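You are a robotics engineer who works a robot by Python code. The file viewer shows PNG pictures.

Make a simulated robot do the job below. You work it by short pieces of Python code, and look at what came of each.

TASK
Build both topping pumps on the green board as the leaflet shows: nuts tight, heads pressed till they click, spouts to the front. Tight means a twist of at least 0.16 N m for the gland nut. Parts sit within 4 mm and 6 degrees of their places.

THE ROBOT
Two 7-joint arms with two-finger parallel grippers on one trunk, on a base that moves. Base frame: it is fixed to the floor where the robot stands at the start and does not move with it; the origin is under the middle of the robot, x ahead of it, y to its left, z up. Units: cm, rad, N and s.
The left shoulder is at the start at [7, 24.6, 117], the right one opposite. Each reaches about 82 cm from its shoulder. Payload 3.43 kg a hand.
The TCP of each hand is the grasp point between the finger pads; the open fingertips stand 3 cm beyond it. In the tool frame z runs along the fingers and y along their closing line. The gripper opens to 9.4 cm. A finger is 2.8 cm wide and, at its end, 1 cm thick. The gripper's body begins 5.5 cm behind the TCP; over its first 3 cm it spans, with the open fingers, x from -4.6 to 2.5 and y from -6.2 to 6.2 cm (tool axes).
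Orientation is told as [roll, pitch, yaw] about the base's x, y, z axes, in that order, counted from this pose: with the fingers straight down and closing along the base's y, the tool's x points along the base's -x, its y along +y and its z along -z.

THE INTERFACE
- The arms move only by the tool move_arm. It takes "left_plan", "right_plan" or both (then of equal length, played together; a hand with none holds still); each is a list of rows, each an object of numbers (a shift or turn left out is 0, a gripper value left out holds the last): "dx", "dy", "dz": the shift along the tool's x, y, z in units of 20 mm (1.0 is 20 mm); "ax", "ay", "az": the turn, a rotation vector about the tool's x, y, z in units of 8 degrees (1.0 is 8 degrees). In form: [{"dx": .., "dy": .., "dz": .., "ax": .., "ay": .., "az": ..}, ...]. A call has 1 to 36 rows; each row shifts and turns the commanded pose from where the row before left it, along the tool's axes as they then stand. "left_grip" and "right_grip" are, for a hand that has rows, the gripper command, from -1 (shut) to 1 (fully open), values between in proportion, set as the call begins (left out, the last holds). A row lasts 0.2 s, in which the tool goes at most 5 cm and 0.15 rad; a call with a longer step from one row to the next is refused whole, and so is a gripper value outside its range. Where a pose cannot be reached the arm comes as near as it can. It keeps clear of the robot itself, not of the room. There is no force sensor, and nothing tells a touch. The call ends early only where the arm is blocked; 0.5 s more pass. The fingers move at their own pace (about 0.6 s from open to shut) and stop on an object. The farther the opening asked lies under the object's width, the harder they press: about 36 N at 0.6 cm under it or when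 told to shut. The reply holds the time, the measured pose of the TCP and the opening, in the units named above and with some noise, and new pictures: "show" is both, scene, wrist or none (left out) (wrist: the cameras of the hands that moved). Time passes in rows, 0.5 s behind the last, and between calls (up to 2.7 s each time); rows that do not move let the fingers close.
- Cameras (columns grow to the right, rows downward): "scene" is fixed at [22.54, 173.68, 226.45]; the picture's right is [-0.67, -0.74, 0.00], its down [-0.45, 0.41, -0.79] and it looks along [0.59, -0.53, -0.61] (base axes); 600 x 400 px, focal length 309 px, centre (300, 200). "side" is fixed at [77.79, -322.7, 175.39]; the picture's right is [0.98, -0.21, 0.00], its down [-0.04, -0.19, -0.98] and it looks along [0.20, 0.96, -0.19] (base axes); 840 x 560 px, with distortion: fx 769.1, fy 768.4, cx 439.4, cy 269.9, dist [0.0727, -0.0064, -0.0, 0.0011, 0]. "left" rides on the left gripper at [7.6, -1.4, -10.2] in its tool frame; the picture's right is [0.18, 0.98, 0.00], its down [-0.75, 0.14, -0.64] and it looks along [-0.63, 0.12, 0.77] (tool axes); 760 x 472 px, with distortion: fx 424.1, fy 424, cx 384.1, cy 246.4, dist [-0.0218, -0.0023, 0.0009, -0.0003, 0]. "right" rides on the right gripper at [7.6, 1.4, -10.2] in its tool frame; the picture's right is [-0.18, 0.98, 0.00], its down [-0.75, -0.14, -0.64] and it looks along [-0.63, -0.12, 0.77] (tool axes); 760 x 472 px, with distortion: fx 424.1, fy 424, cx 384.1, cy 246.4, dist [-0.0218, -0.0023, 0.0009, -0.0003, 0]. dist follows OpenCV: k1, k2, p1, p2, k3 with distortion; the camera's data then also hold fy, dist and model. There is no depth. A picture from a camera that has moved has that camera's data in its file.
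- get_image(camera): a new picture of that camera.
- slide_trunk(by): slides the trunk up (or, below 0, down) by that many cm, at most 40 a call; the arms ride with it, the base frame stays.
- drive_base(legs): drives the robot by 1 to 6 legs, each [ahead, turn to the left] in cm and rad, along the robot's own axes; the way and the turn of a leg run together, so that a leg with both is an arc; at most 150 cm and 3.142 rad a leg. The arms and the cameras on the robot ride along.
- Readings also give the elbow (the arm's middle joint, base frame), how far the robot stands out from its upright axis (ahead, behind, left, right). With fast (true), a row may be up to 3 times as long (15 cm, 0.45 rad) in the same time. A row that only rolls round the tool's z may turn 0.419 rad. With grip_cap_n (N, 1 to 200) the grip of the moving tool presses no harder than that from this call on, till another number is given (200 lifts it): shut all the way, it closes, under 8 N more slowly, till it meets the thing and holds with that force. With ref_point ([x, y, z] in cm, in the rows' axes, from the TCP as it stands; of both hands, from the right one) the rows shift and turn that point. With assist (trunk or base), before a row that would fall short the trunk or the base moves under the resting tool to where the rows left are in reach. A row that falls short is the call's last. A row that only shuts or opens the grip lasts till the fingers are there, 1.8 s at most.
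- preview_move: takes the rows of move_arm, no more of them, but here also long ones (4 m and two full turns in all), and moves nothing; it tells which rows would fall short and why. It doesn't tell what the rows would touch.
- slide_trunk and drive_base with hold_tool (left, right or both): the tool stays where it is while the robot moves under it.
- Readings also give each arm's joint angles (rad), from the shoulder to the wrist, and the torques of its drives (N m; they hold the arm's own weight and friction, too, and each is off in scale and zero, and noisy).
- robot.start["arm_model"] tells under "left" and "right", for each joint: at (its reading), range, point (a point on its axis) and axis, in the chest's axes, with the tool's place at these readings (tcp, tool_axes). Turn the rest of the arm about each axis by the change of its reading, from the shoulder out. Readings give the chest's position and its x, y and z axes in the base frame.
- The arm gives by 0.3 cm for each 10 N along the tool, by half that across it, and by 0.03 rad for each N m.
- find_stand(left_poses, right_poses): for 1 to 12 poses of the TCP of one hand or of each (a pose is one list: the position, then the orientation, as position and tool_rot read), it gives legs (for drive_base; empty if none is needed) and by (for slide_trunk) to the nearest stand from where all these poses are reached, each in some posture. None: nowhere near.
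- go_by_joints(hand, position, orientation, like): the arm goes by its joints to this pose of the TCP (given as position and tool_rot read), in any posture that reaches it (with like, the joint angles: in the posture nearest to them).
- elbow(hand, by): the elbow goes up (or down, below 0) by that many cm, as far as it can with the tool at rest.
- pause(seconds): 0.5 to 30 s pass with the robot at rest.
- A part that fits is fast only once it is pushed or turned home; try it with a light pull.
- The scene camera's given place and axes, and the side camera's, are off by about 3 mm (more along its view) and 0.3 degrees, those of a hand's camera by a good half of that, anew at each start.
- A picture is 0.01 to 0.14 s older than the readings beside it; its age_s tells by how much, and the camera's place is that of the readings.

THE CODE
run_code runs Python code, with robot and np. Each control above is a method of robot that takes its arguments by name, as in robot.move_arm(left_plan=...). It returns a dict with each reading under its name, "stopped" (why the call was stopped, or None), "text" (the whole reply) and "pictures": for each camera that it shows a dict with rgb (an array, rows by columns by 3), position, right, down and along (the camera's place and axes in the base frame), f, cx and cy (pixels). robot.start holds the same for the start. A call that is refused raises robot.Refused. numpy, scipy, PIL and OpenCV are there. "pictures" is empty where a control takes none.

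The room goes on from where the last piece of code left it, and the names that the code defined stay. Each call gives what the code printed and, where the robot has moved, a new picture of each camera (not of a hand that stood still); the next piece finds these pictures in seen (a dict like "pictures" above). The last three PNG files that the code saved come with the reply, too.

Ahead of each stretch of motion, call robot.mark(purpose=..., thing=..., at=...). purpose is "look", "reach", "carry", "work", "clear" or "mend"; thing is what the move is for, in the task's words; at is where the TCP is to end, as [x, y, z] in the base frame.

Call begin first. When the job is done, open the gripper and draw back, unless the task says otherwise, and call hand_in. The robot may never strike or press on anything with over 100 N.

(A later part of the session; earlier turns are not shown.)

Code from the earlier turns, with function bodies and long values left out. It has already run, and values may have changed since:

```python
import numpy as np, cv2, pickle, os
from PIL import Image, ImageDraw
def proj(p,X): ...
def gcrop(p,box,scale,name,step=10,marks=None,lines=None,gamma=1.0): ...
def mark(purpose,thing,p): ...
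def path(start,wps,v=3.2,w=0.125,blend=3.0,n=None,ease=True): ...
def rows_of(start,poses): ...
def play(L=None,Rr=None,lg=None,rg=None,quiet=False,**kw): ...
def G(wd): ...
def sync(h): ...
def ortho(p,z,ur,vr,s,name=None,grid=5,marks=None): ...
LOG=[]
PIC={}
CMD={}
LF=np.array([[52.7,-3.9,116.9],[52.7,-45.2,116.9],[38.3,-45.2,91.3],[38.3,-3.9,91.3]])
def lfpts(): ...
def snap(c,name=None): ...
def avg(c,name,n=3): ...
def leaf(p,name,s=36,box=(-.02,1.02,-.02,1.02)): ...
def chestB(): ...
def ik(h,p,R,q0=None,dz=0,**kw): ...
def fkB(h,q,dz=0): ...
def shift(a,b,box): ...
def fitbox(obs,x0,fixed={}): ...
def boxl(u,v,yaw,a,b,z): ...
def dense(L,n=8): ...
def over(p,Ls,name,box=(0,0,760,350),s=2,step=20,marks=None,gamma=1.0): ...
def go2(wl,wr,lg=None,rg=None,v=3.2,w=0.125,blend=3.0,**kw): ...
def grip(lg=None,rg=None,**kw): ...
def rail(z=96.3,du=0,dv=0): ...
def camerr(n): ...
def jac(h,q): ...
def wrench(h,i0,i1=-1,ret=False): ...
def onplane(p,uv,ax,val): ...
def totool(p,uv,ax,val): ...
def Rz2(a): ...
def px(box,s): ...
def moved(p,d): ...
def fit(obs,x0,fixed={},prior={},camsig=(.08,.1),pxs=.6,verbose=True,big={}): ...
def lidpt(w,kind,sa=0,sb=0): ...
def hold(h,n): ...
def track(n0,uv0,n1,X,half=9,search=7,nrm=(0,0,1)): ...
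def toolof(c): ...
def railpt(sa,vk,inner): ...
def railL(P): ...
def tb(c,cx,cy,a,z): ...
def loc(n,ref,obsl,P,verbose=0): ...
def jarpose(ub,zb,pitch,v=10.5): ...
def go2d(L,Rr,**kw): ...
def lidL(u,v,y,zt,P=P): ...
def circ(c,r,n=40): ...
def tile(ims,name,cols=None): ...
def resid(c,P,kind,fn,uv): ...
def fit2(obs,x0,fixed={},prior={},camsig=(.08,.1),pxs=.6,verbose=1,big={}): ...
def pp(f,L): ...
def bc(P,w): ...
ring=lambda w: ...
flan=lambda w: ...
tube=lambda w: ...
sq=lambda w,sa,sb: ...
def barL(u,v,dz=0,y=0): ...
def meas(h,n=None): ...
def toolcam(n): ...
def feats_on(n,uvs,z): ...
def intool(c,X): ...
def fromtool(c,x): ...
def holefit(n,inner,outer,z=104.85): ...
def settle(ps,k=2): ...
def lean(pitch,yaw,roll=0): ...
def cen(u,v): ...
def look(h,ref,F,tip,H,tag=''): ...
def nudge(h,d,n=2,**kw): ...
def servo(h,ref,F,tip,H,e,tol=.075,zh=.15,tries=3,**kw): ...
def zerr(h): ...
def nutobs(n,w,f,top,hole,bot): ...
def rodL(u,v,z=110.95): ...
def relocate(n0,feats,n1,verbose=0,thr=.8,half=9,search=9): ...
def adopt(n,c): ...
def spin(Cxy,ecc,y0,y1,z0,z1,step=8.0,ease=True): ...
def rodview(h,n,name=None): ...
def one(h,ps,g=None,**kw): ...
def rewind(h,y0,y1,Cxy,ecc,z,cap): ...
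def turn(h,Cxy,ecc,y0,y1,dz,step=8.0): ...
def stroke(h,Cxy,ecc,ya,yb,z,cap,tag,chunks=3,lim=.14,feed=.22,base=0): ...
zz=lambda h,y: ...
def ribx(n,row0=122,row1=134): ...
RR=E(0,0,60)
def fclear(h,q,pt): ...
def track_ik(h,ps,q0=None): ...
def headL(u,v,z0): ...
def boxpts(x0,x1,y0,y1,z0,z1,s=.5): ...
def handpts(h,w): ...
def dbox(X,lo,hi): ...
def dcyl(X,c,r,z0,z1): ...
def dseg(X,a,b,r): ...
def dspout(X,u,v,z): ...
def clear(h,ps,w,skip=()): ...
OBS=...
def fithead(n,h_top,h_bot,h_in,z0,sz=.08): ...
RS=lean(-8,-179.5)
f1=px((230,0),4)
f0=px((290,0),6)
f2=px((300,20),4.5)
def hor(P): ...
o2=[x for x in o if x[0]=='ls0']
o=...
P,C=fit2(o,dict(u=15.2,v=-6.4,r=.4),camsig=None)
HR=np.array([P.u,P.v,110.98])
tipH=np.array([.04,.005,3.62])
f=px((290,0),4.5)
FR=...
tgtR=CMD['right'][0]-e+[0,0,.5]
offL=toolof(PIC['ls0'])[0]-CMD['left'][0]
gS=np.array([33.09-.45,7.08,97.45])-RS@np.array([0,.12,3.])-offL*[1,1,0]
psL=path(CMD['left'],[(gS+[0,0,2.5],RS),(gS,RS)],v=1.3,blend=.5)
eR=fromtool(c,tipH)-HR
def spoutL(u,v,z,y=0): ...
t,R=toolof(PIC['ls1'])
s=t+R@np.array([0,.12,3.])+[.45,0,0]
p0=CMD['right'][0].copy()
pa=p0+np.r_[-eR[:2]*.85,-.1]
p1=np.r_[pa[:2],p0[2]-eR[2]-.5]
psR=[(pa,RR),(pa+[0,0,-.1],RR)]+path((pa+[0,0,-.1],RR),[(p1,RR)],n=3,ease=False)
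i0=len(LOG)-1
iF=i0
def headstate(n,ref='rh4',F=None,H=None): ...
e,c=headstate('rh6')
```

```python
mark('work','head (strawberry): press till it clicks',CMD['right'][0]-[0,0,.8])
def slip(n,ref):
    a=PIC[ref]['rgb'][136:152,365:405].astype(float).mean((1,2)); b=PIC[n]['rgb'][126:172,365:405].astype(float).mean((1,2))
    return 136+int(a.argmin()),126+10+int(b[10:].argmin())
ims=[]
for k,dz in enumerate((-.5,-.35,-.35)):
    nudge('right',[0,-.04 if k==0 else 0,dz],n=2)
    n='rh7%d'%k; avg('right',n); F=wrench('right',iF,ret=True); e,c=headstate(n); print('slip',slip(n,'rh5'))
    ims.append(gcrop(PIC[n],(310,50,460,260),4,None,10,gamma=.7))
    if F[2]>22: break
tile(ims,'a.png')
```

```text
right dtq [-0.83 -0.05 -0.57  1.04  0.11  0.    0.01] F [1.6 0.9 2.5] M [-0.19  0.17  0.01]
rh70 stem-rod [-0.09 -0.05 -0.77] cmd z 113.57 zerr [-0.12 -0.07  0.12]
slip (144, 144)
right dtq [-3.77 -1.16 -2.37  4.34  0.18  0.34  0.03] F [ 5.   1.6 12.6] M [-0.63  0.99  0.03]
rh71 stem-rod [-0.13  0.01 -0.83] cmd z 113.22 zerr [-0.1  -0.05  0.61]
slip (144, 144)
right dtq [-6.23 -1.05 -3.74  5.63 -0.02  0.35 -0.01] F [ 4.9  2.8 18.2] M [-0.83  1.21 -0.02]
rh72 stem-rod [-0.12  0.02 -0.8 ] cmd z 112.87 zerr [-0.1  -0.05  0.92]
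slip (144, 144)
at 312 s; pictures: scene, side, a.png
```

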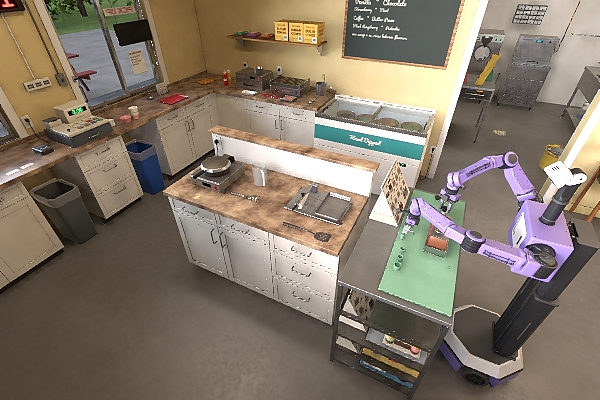

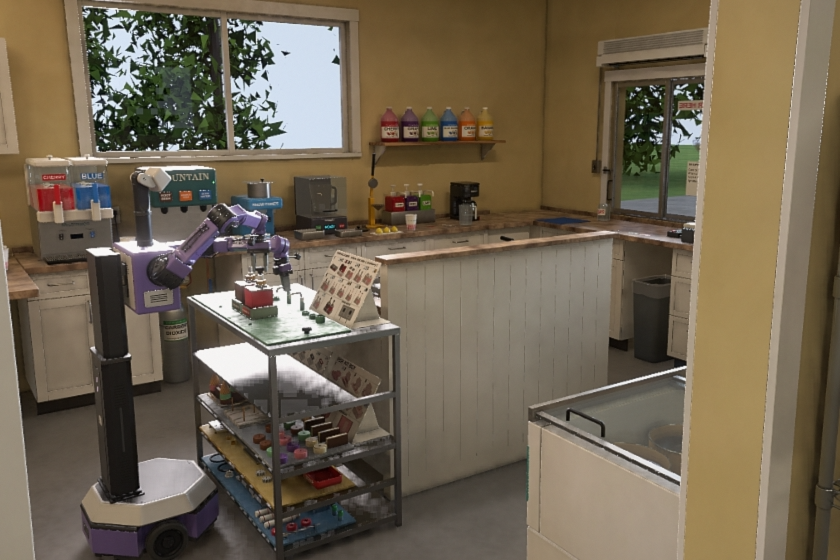

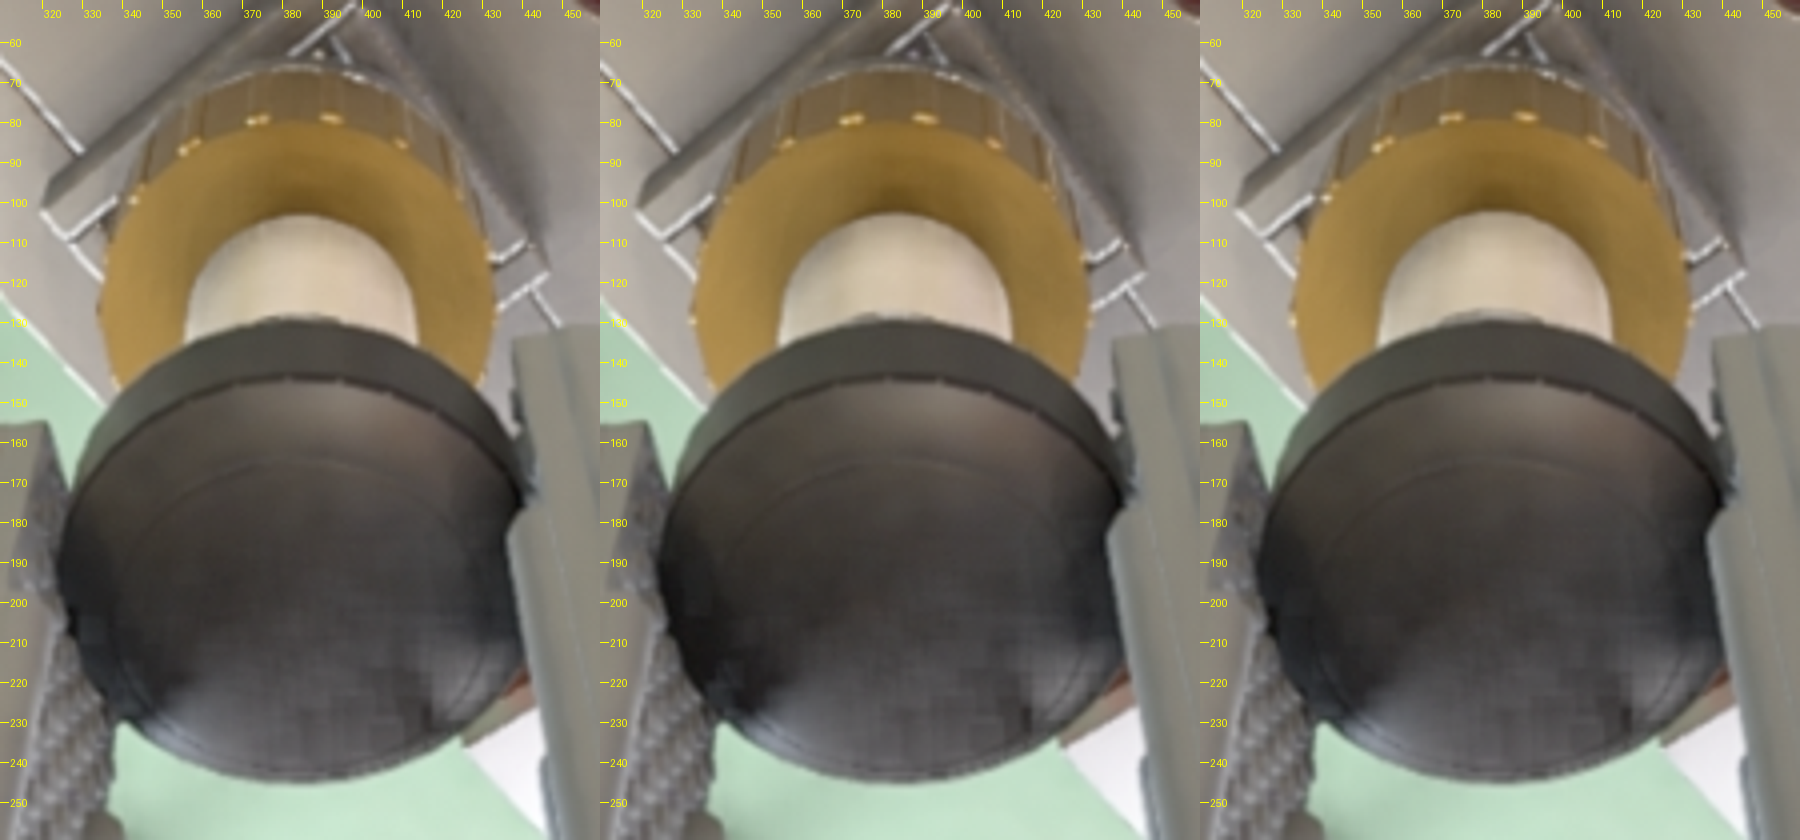

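```python
w,h=41.3,29.4
def lp(a,b): return LF[0]+a*(LF[1]-LF[0])+b*(LF[3]-LF[0])
X=lp(.41,.75); out=[]
for n,p in PIC.items():
    if n.endswith('T') or p.get('cam') not in('left','right'): continue
    d=X-p['position']
    if d@p['along']<=0: continue
    uv=proj(p,X); s=np.linalg.norm(proj(p,X+[.5,0,.87])-uv); s2=np.linalg.norm(proj(p,X+[0,1,0])-uv)
    if 20<uv[0]<740 and 20<uv[1]<300: out.append((round(s*s2),n,np.round(uv)))
out.sort(key=lambda x:-x[0]); print(out[:14])
ims=[]
for _,n,_ in out[:12]:
    leaf(PIC[n],'tmp.jpg',s=55,box=(.29,.53,.66,.96)); ims.append(Image.open('tmp.jpg').copy())
tile(ims,'a.png',4)
```

```text
[(25867, 'nr5', array([423., 178.])), (25048, 't11', array([436., 154.])), (288, 'br2', array([601., 252.])), (288, 'br3', array([600., 248.])), (276, 'sr1', array([477., 273.])), (253, 'pr1', array([360., 290.])), (211, 'br1', array([574., 207.])), (175, 'jr', array([557., 286.])), (124, 't10', array([ 51., 299.])), (120, 't9', array([ 55., 292.])), (118, 't3', array([ 58., 291.])), (116, 'sr4', array([426., 287.])), (115, 'pl4', array([ 61., 289.])), (114, 'sl3', array([ 59., 286.]))]
at 312 s; pictures: none, as the robot has not moved
```

```python
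ims=[]
for n in ['br2','sr1','pr1','br1','jr','lf1','rr0','rh4']:
    leaf(PIC[n],'tmp.jpg',s=50,box=(.29,.53,.66,.98)); ims.append(Image.open('tmp.jpg').copy())
tile(ims,'b.png',4)
```

```text
at 312 s; pictures: b.png
```

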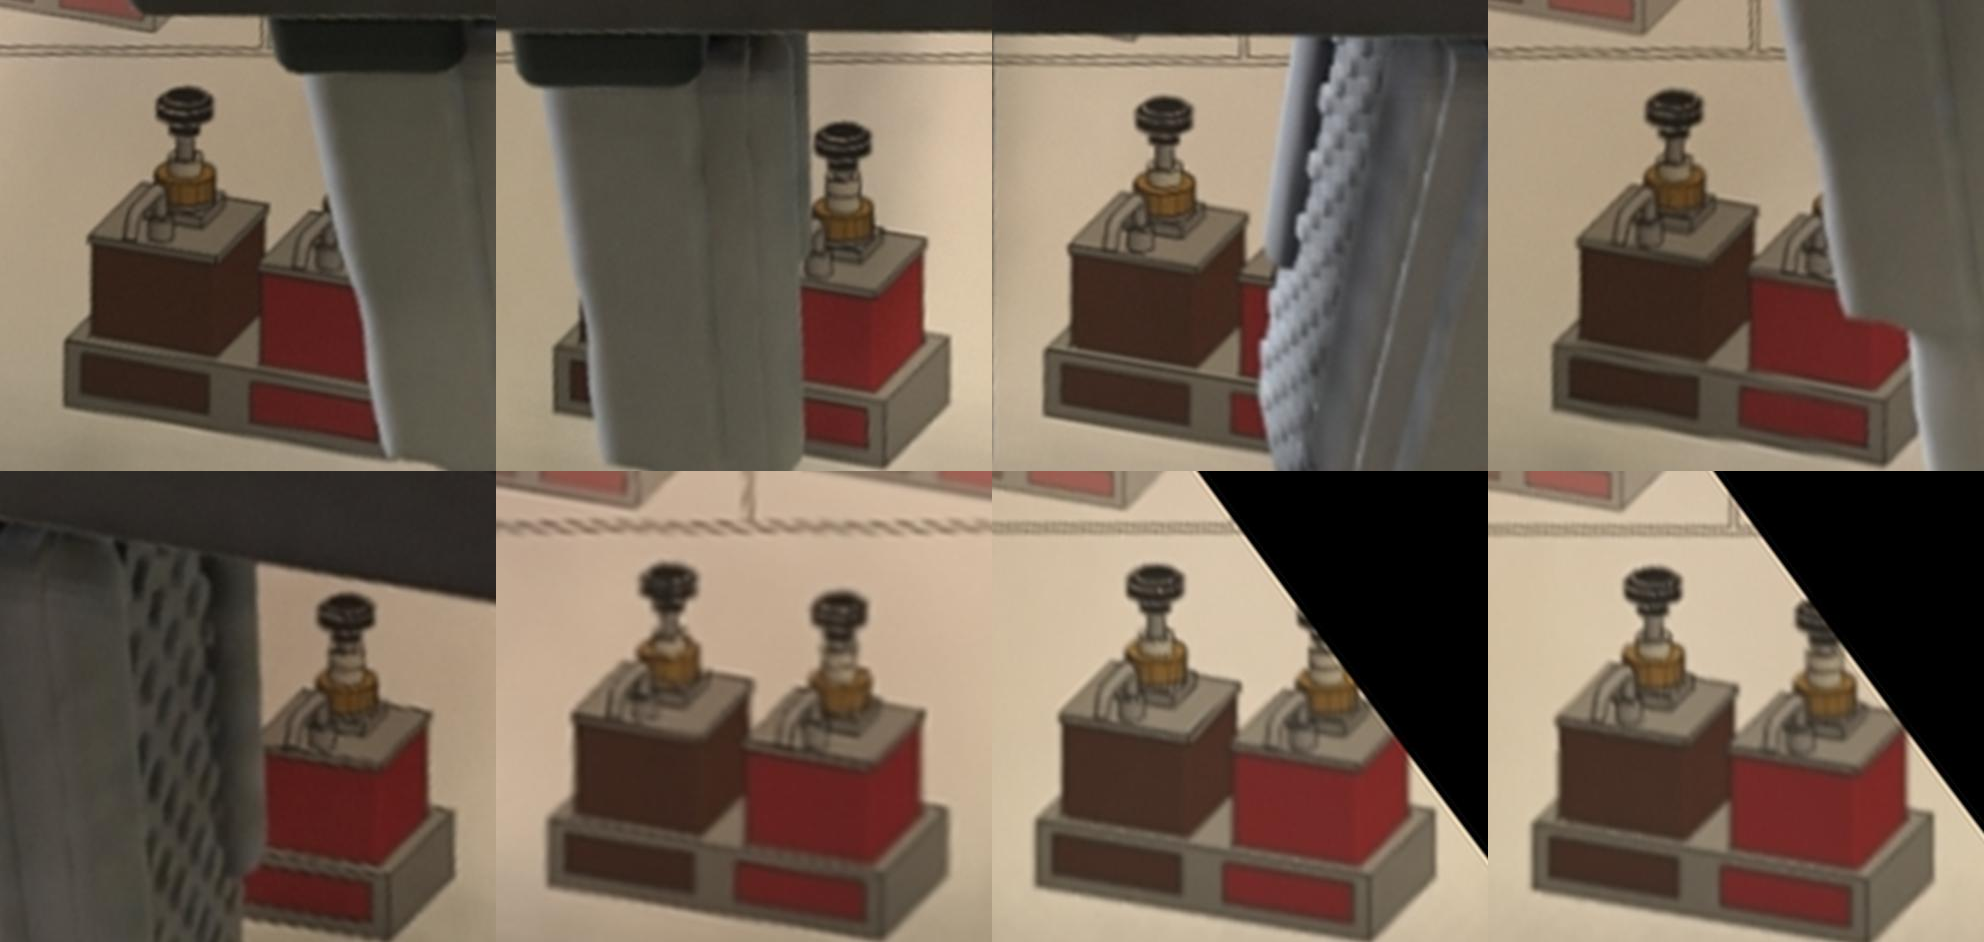

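```python
ims=[]
for n,box in [('br2',(.32,.43,.71,.85)),('pr1',(.32,.43,.715,.855)),('sr1',(.42,.53,.735,.875))]:
    leaf(PIC[n],'tmp.jpg',s=150,box=box); ims.append(Image.open('tmp.jpg').copy())
tile(ims,'b.png')
```

```text
at 312 s; pictures: none, as the robot has not moved
```

View b.png

```text
The path b.png is not an absolute path, it should start with `/`. Maybe you meant /b.png?
```

```python
tile(ims,'leafzoom.png'); print(os.getcwd(),[i.size for i in ims])
```

```text
/workdir/runs/start0 [(682, 618), (682, 618), (682, 618)]
at 312 s; pictures: none, as the robot has not moved
```

```python
tile([i.crop((0,0,660,618)) for i in ims],'leafzoom2.png')
```

```text
at 312 s; pictures: leafzoom2.png
```

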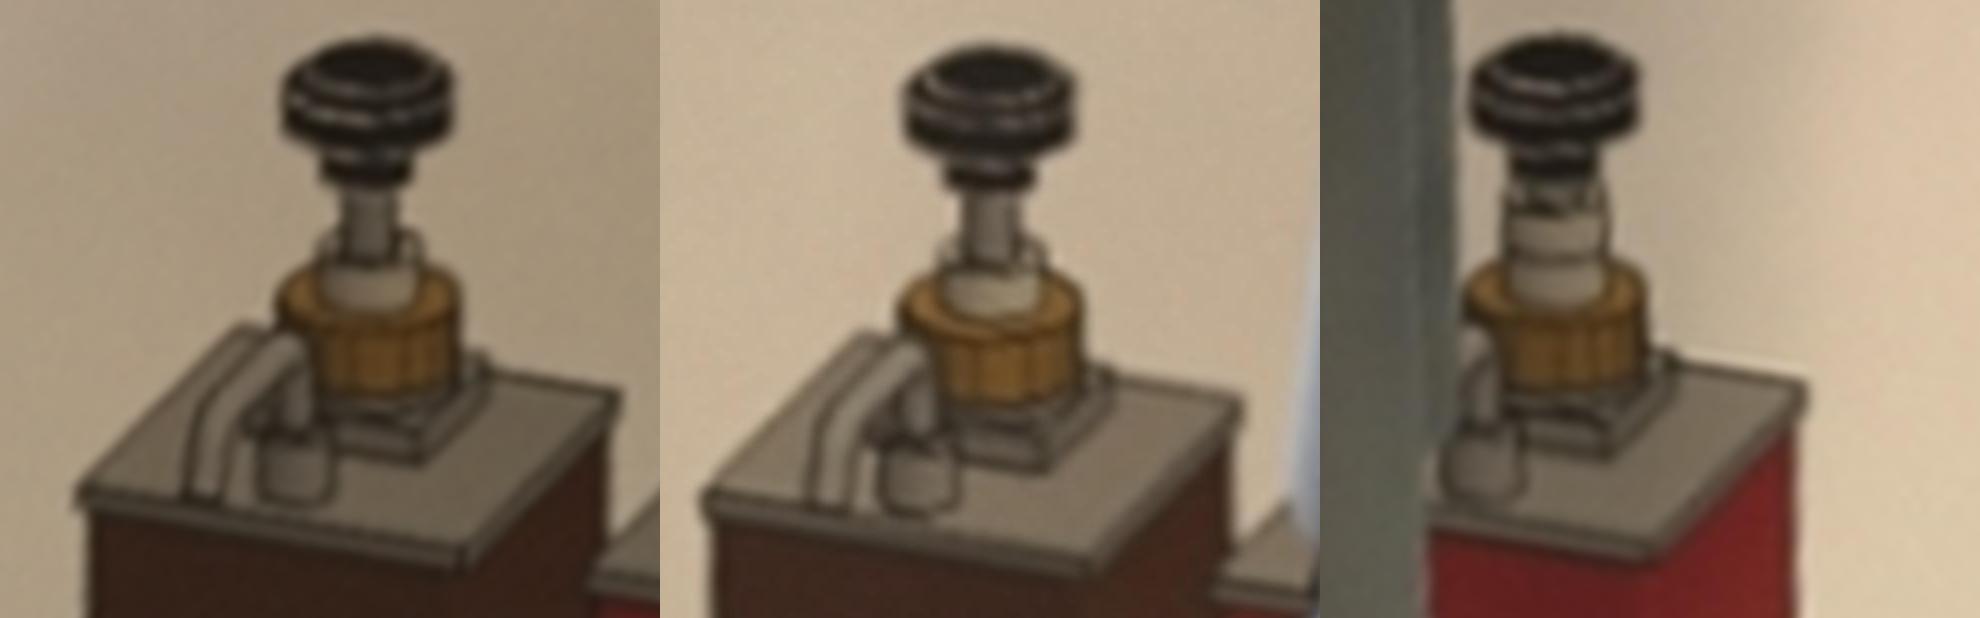

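```python
nudge('right',[0,0,-.4],n=2)
avg('right','rh73'); F=wrench('right',iF,ret=True); e,c=headstate('rh73'); print('slip',slip('rh73','rh5'))
sA=avg('side','sdA',8)
tile([gcrop(PIC[n],(310,50,460,260),4,None,10,gamma=.7) for n in('rh72','rh73')],'a.png')
```

```text
right dtq [-9.4  -2.25 -5.05  8.55  0.28  0.36  0.04] F [ 8.1  2.6 26. ] M [-0.86  1.48  0.03]
rh73 stem-rod [-0.16  0.01 -0.77] cmd z 112.47 zerr [-0.23 -0.1   1.31]
slip (144, 144)
at 313 s; pictures: scene, side, a.png
```

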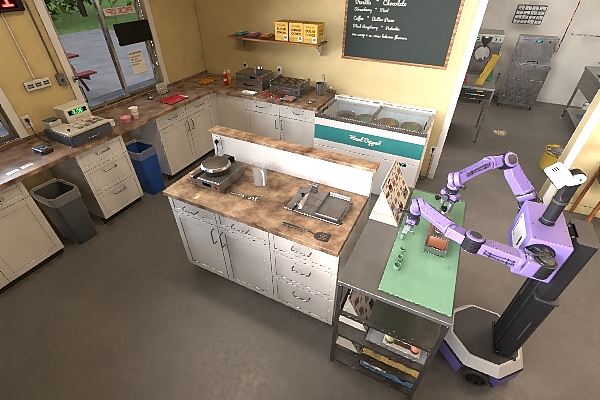

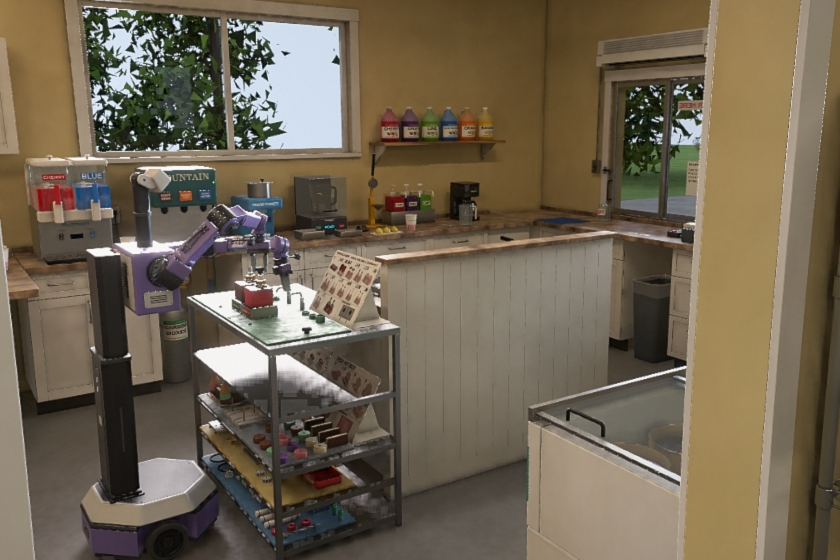

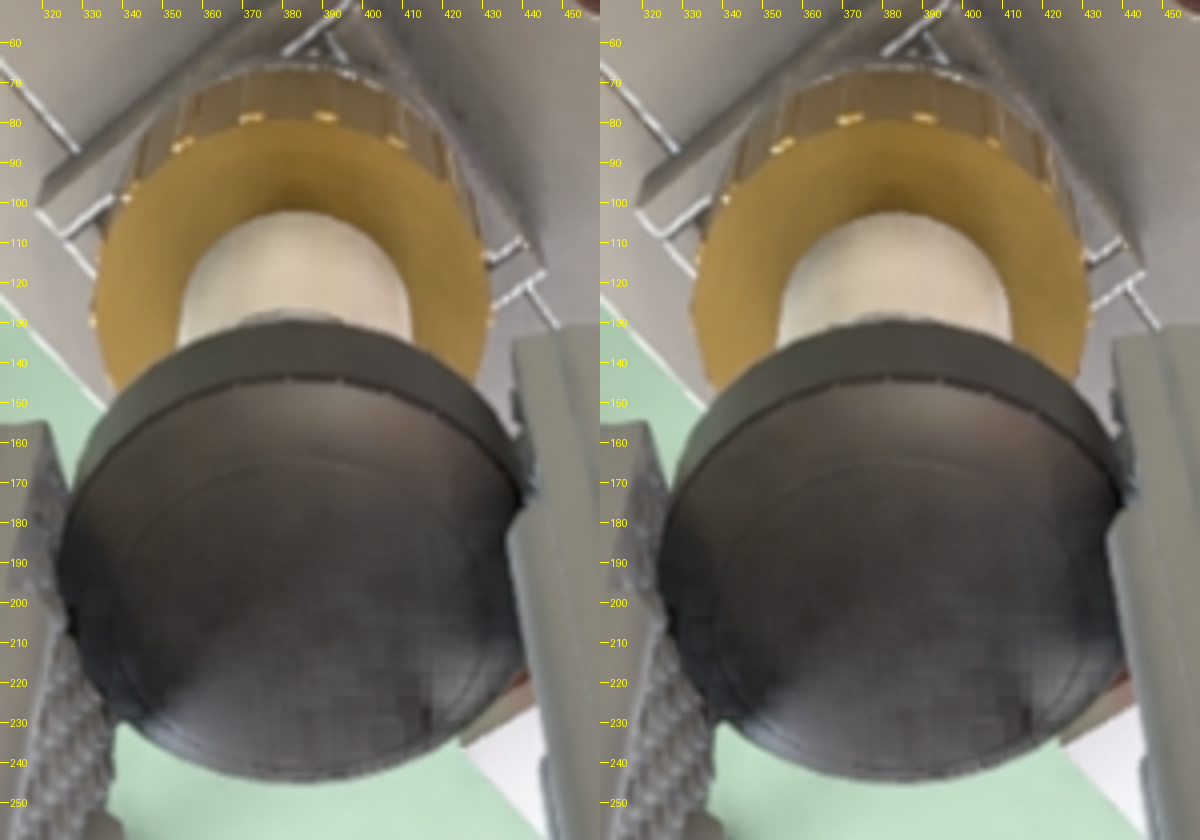

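```python
p0=CMD['right'][0].copy(); zseat=113.85
up=np.r_[p0[:2]+[.03,0],zseat+1.9]
mark('work','head (strawberry): check with a light pull',up)
play(Rr=path(CMD['right'],[(up,RR)],n=5))
avg('right','rh8'); F=wrench('right',iF,ret=True); e,c=headstate('rh8'); print('slip',slip('rh8','rh5'))
sB=avg('side','sdB',8); sC=avg('scene','scB',8)
cc=proj(sB,np.array([15.2,-6.4,110.5])); b=(int(cc[0])-17,int(cc[1])-15,int(cc[0])+13,int(cc[1])+15)
c2=proj(sC,np.array([15.2,-6.4,110.5])); b2=(int(c2[0])-15,int(c2[1])-15,int(c2[0])+15,int(c2[1])+15)
tile([gcrop(PIC['sdA'],b,20,None,5,gamma=.8),gcrop(sB,b,20,None,5,gamma=.8),gcrop(sC,b2,20,None,5)],'b.png')
tile([gcrop(PIC[n],(310,50,460,200),5,None,10,gamma=.6) for n in('rh5','rh8')],'a.png')
```

```text
right p [ 15.31  -6.44 115.64] rpy [ 0.   0.1 60.1] w 3.84 err [ 0.08 -0.1  -0.11] [-0.1  0.1  0.1] 
   q [2.482, 0.307, 0.888, 1.534, -0.182, -1.676, 0.305] tq [11.55, 1.72, 4.87, -7.31, 0.01, -0.11, 0.02]
right dtq [ 0.93  0.19 -0.07 -0.54  0.01 -0.14  0.01] F [-0.2  0.8 -1.8] M [-0.01 -0.17  0.01]
rh8 stem-rod [-0.01 -0.05  1.14] cmd z 115.75 zerr [ 0.03 -0.11 -0.09]
slip (144, 144)
at 314 s; pictures: scene, right, side, b.png, a.png
```

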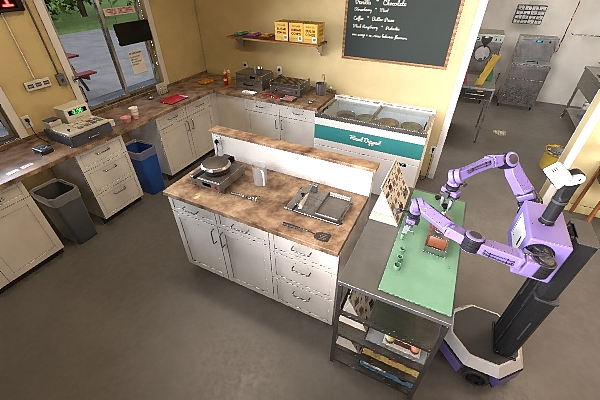

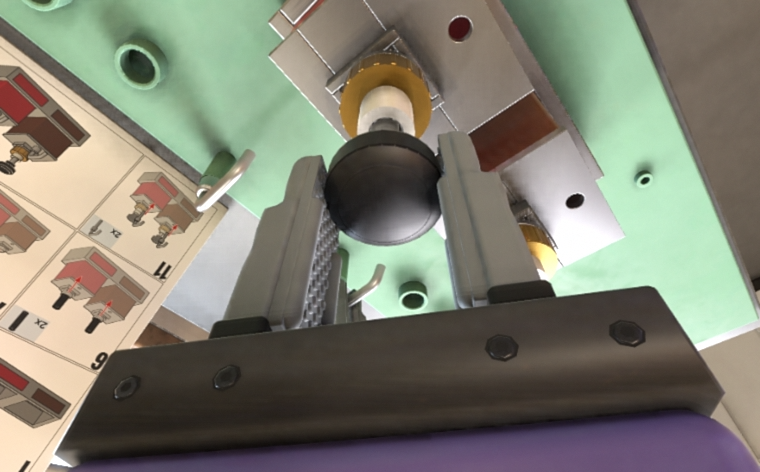

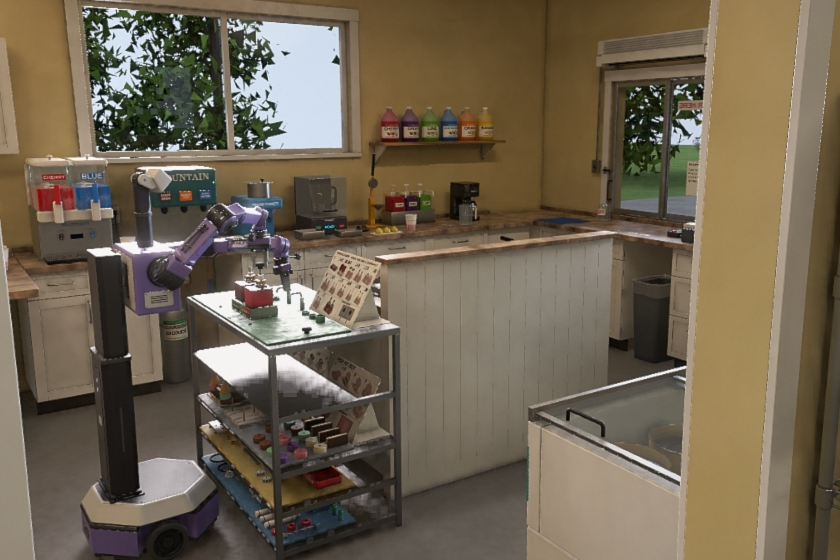

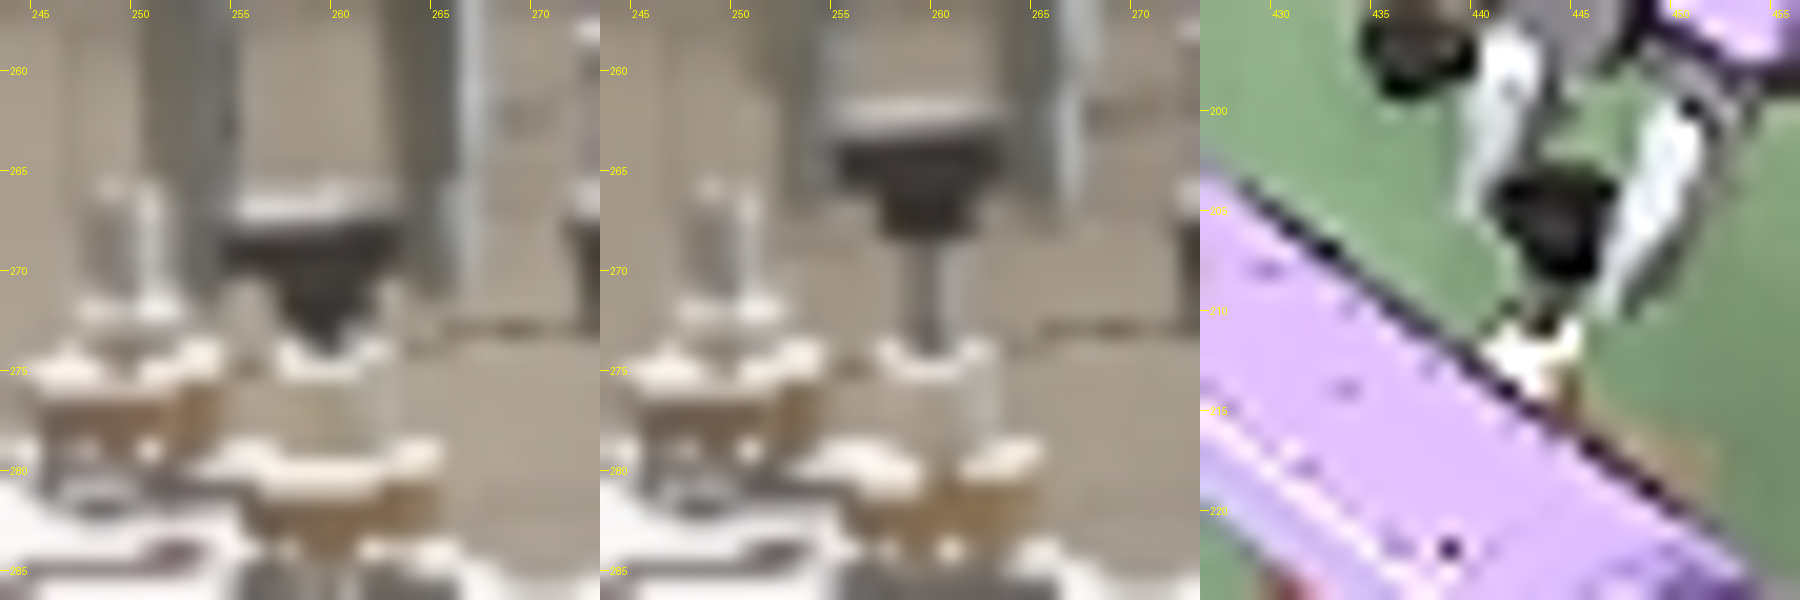

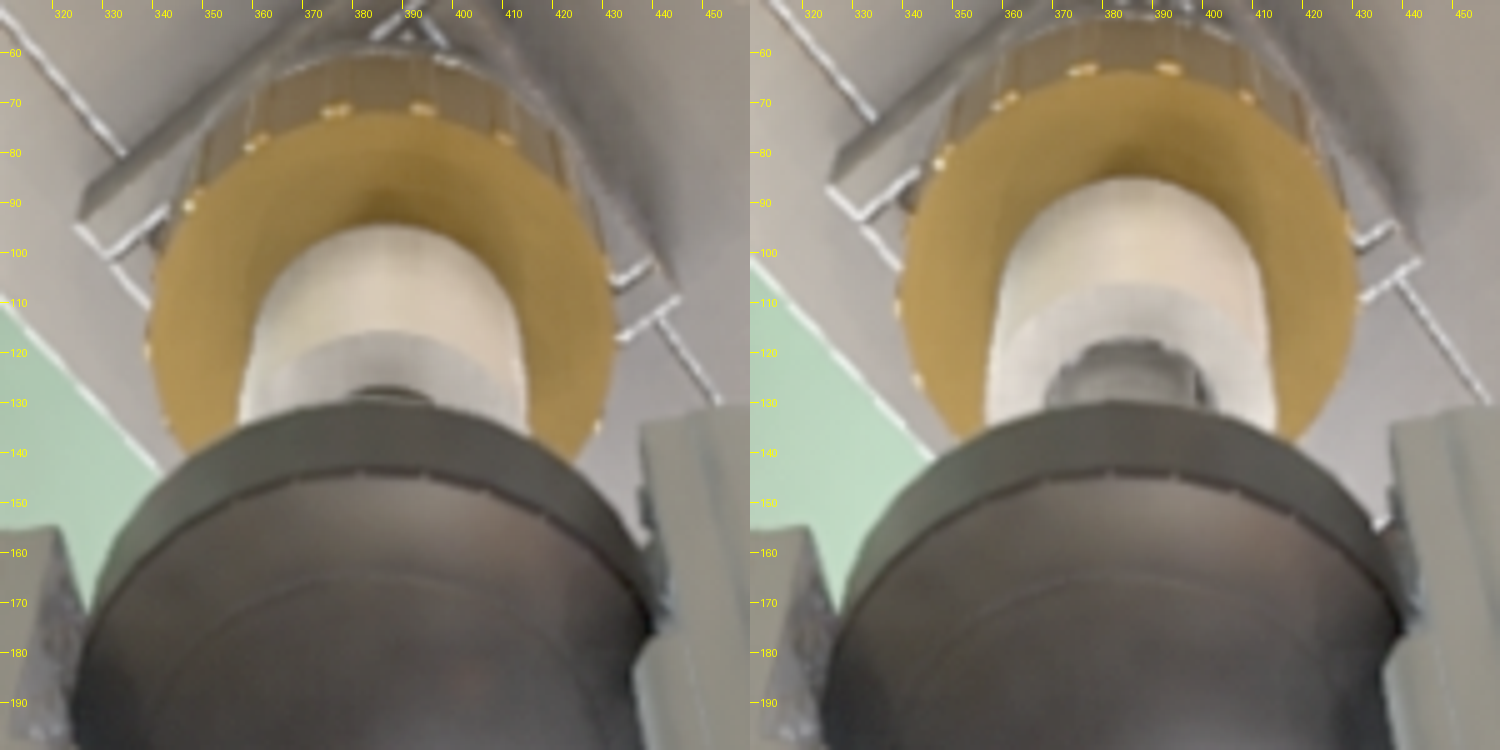

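```python
p0=CMD['right'][0].copy(); dn=np.r_[p0[:2],113.75]
psR=path(CMD['right'],[(dn,RR)],n=5)
pL=CMD['left'][0].copy()
psL=path(CMD['left'],[(pL+[-.15,0,6.2],RS)],v=1.3)
mark('work','head (strawberry): back onto its spring; left hand draws a spout',dn)
iL=len(LOG)-1
play(L=psL,Rr=psR); wrench('right',iF); wrench('left',iL)
avg('right','rh9'); e,c=headstate('rh9'); avg('left','ls3')
tile([gcrop(PIC['ls3'],(320,40,460,220),5,None,10),gcrop(PIC['rh9'],(310,40,460,220),5,None,10,gamma=.7)],'a.png')
sB=avg('side','sdC',6); cc=proj(sB,np.array([31,7.2,101])); gcrop(sB,(int(cc[0])-22,int(cc[1])-22,int(cc[0])+22,int(cc[1])+25),16,'b.png',5)
```

```text
left p [ 32.31   7.19 106.43] rpy [  -0.1    7.8 -179. ] w 0.82 err [ 0.04  0.07 -0.19] [0.1 0.2 0.5] 
   q [1.747, 0.04, 1.489, 0.668, -0.885, -1.883, -1.909] tq [23.33, 0.18, 5.67, -1.66, -0.09, -0.06, -0.08]
right p [ 15.26  -6.32 113.79] rpy [-0.1  0.1 60. ] w 3.84 err [0.03 0.02 0.04] [-0.2 -0.  -0. ] 
   q [2.464, 0.309, 0.876, 1.571, -0.227, -1.614, 0.297] tq [10.15, 1.56, 4.5, -5.79, 0.13, 0.01, 0.02]
right dtq [-0.47  0.03 -0.44  0.98  0.13 -0.02  0.01] F [2.  1.1 1.9] M [-0.21  0.2   0.01]
left dtq [ 1.3  -0.1  -0.49 -0.48  0.19 -0.05 -0.03] F [-0.3 -0.2 -1. ] M [ 0.05 -0.3   0.03]
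rh9 stem-rod [-0.06  0.03 -0.83] cmd z 113.75 zerr [-0.04  0.01  0.01]
at 316 s; pictures: scene, right, left, side, a.png, b.png
```

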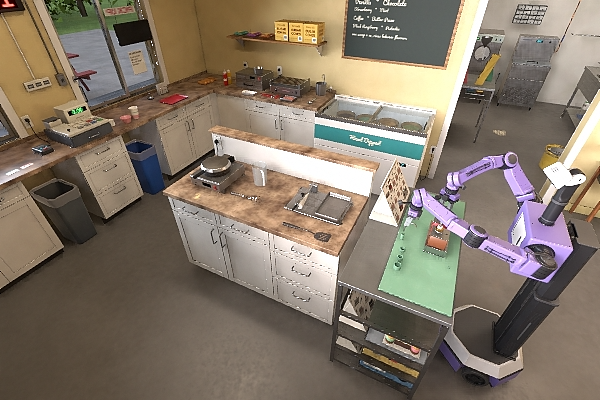

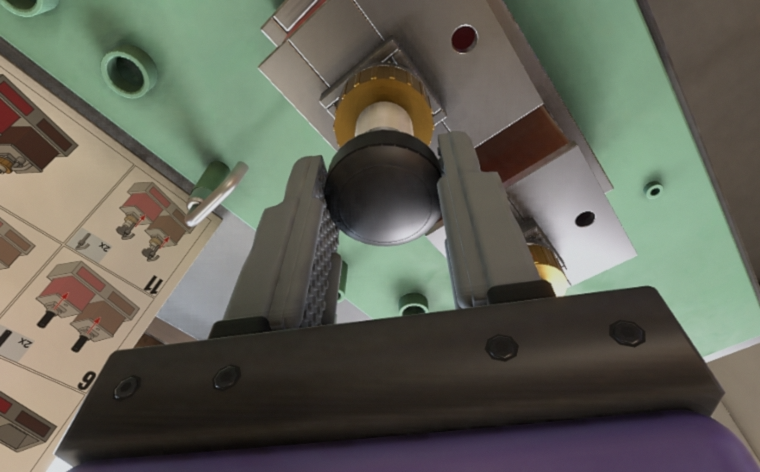

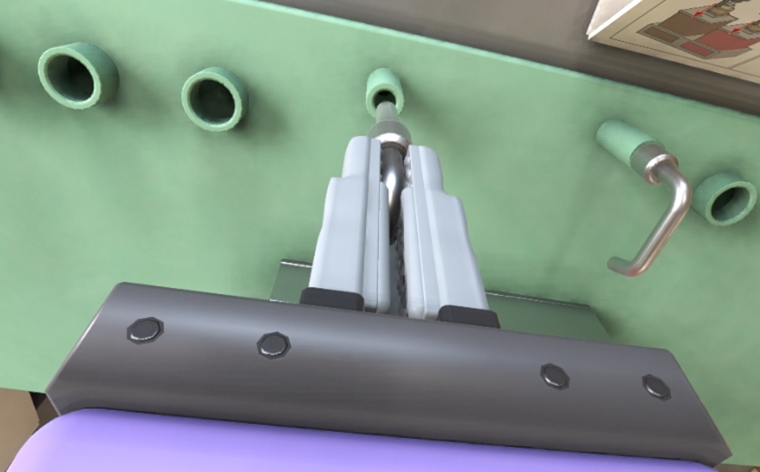

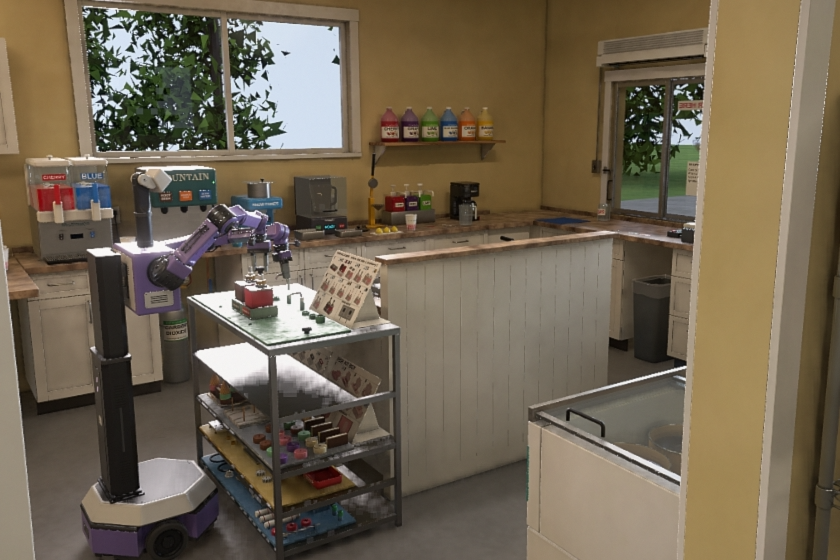

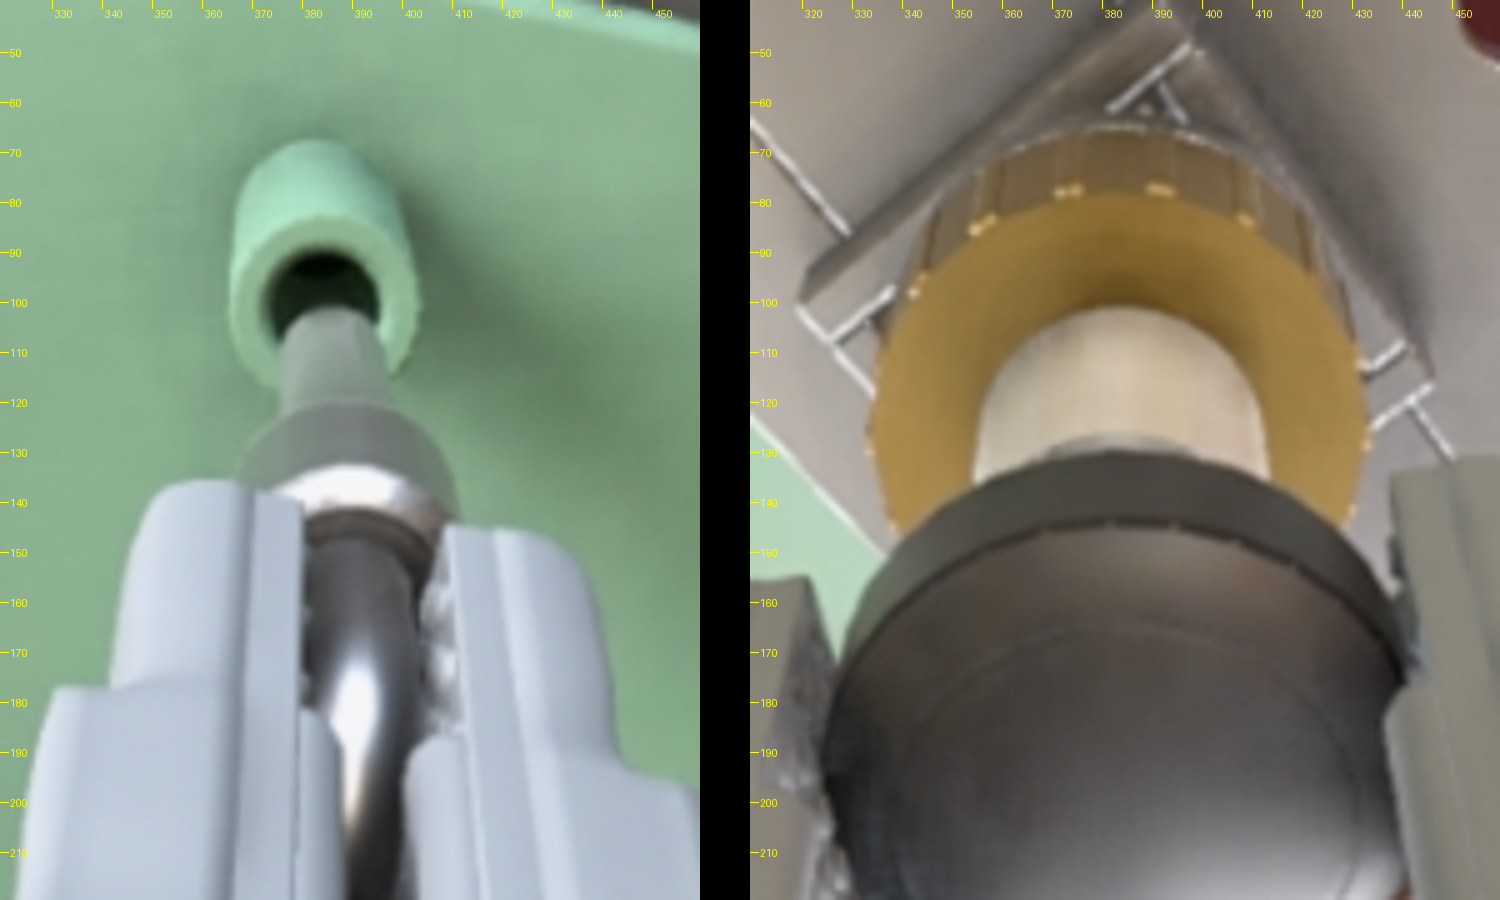

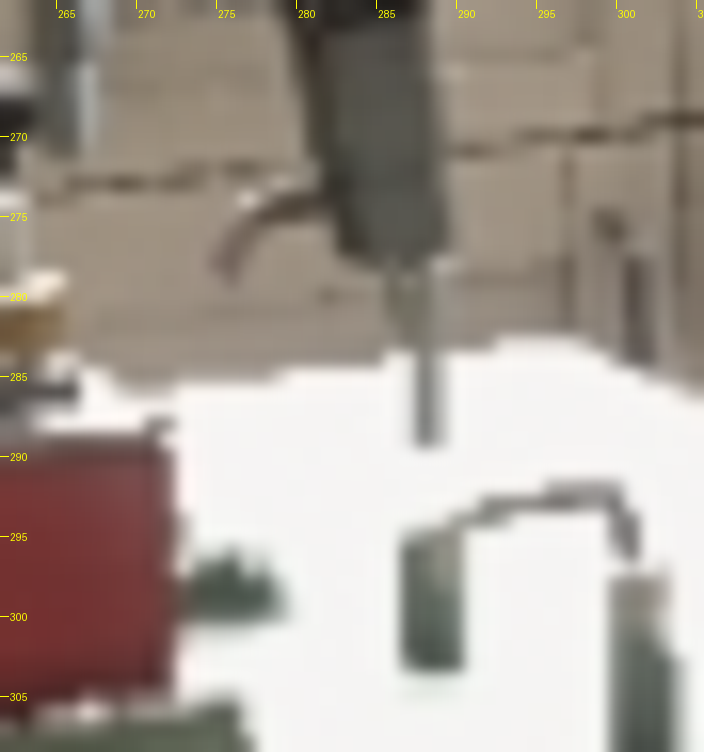

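```python
OBS['rodR']=lambda X:np.minimum(dcyl(X,(15.25,-6.4),1.2,103,111.4),dcyl(X,(15.25,-6.4),2.0,111.4,112.85))
OBS['spL']=lambda X:dcyl(X,(33.4,7.2),1,91,95.55)
HB=np.array([19.13,-44.73])
pR=CMD['right'][0]
hovB=np.r_[HB,103.0]-RR@np.array([.06,0,0])
psR=[CMD['right']]*2+path(CMD['right'],[(np.r_[pR[:2],118.0],RR),((17.5,-30,115),RR),(hovB,RR)],v=3.2,blend=[1.2,7])
pL=CMD['left'][0]; park=np.array([10.5,27.5,115.0])
psL=path(CMD['left'],[((26,21,111.5),RS),(park,RS)],v=2.4,blend=8)
n=max(len(psR),len(psL)); print(len(psL),len(psR))
psR+= [psR[-1]]*(n-len(psR)); psL+=[psL[-1]]*(n-len(psL))
clear('left',psL,.8); clear('right',psR[4:],6.4)
t=robot.preview_move(left_plan=rows_of(CMD['left'],psL),right_plan=rows_of(CMD['right'],psR))['text'][:800]; print(t)
if 'every row' in t:
    mark('reach','second head; left hand takes its spout aside',hovB)
    play(L=psL,Rr=psR,rg=G(6.2))
    avg('right','rb0'); avg('left','ls4'); meas('right','rb0')
    tile([over(PIC['rb0'],headL(*HB,91.35),None,box=(320,40,450,170),s=7,step=10,gamma=.55),gcrop(PIC['ls4'],(350,80,430,170),10,None,10)],'a.png')
```

```text
16 19
left []
right [((1.74, 1), ('fing', 'rodR'))]
every row is in reach
left p [ 10.52  27.47 114.83] rpy [  -0.1    7.8 -179. ] w 0.82 err [ 0.02 -0.03 -0.17] [0.1 0.2 0.5] 
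   q [2.121, 1.121, 1.44, 1.983, -0.576, -2.133, -1.534] tq [12.55, -4.8, 7.93, -3.02, -0.3, -0.02, -0.09]
right p [ 19.14 -44.78 102.84] rpy [-0.1 -0.1 59.9] w 6.23 err [-0.02 -0.1  -0.16] [ 0.1 -0.1 -0.1] 
   q [2.349, 1.059, 0.628, 1.431, -0.674, -1.682, -0.358] tq [10.66, -4.39, 6.72, -2.88, -0.05, 0.08, 0.02]
right read [-0.023 -0.097 -0.16 ] fk [-0.076 -0.028  0.078] cam [ 0.031 -0.043  0.104]
at 320 s; pictures: scene, right, left, side, a.png
```

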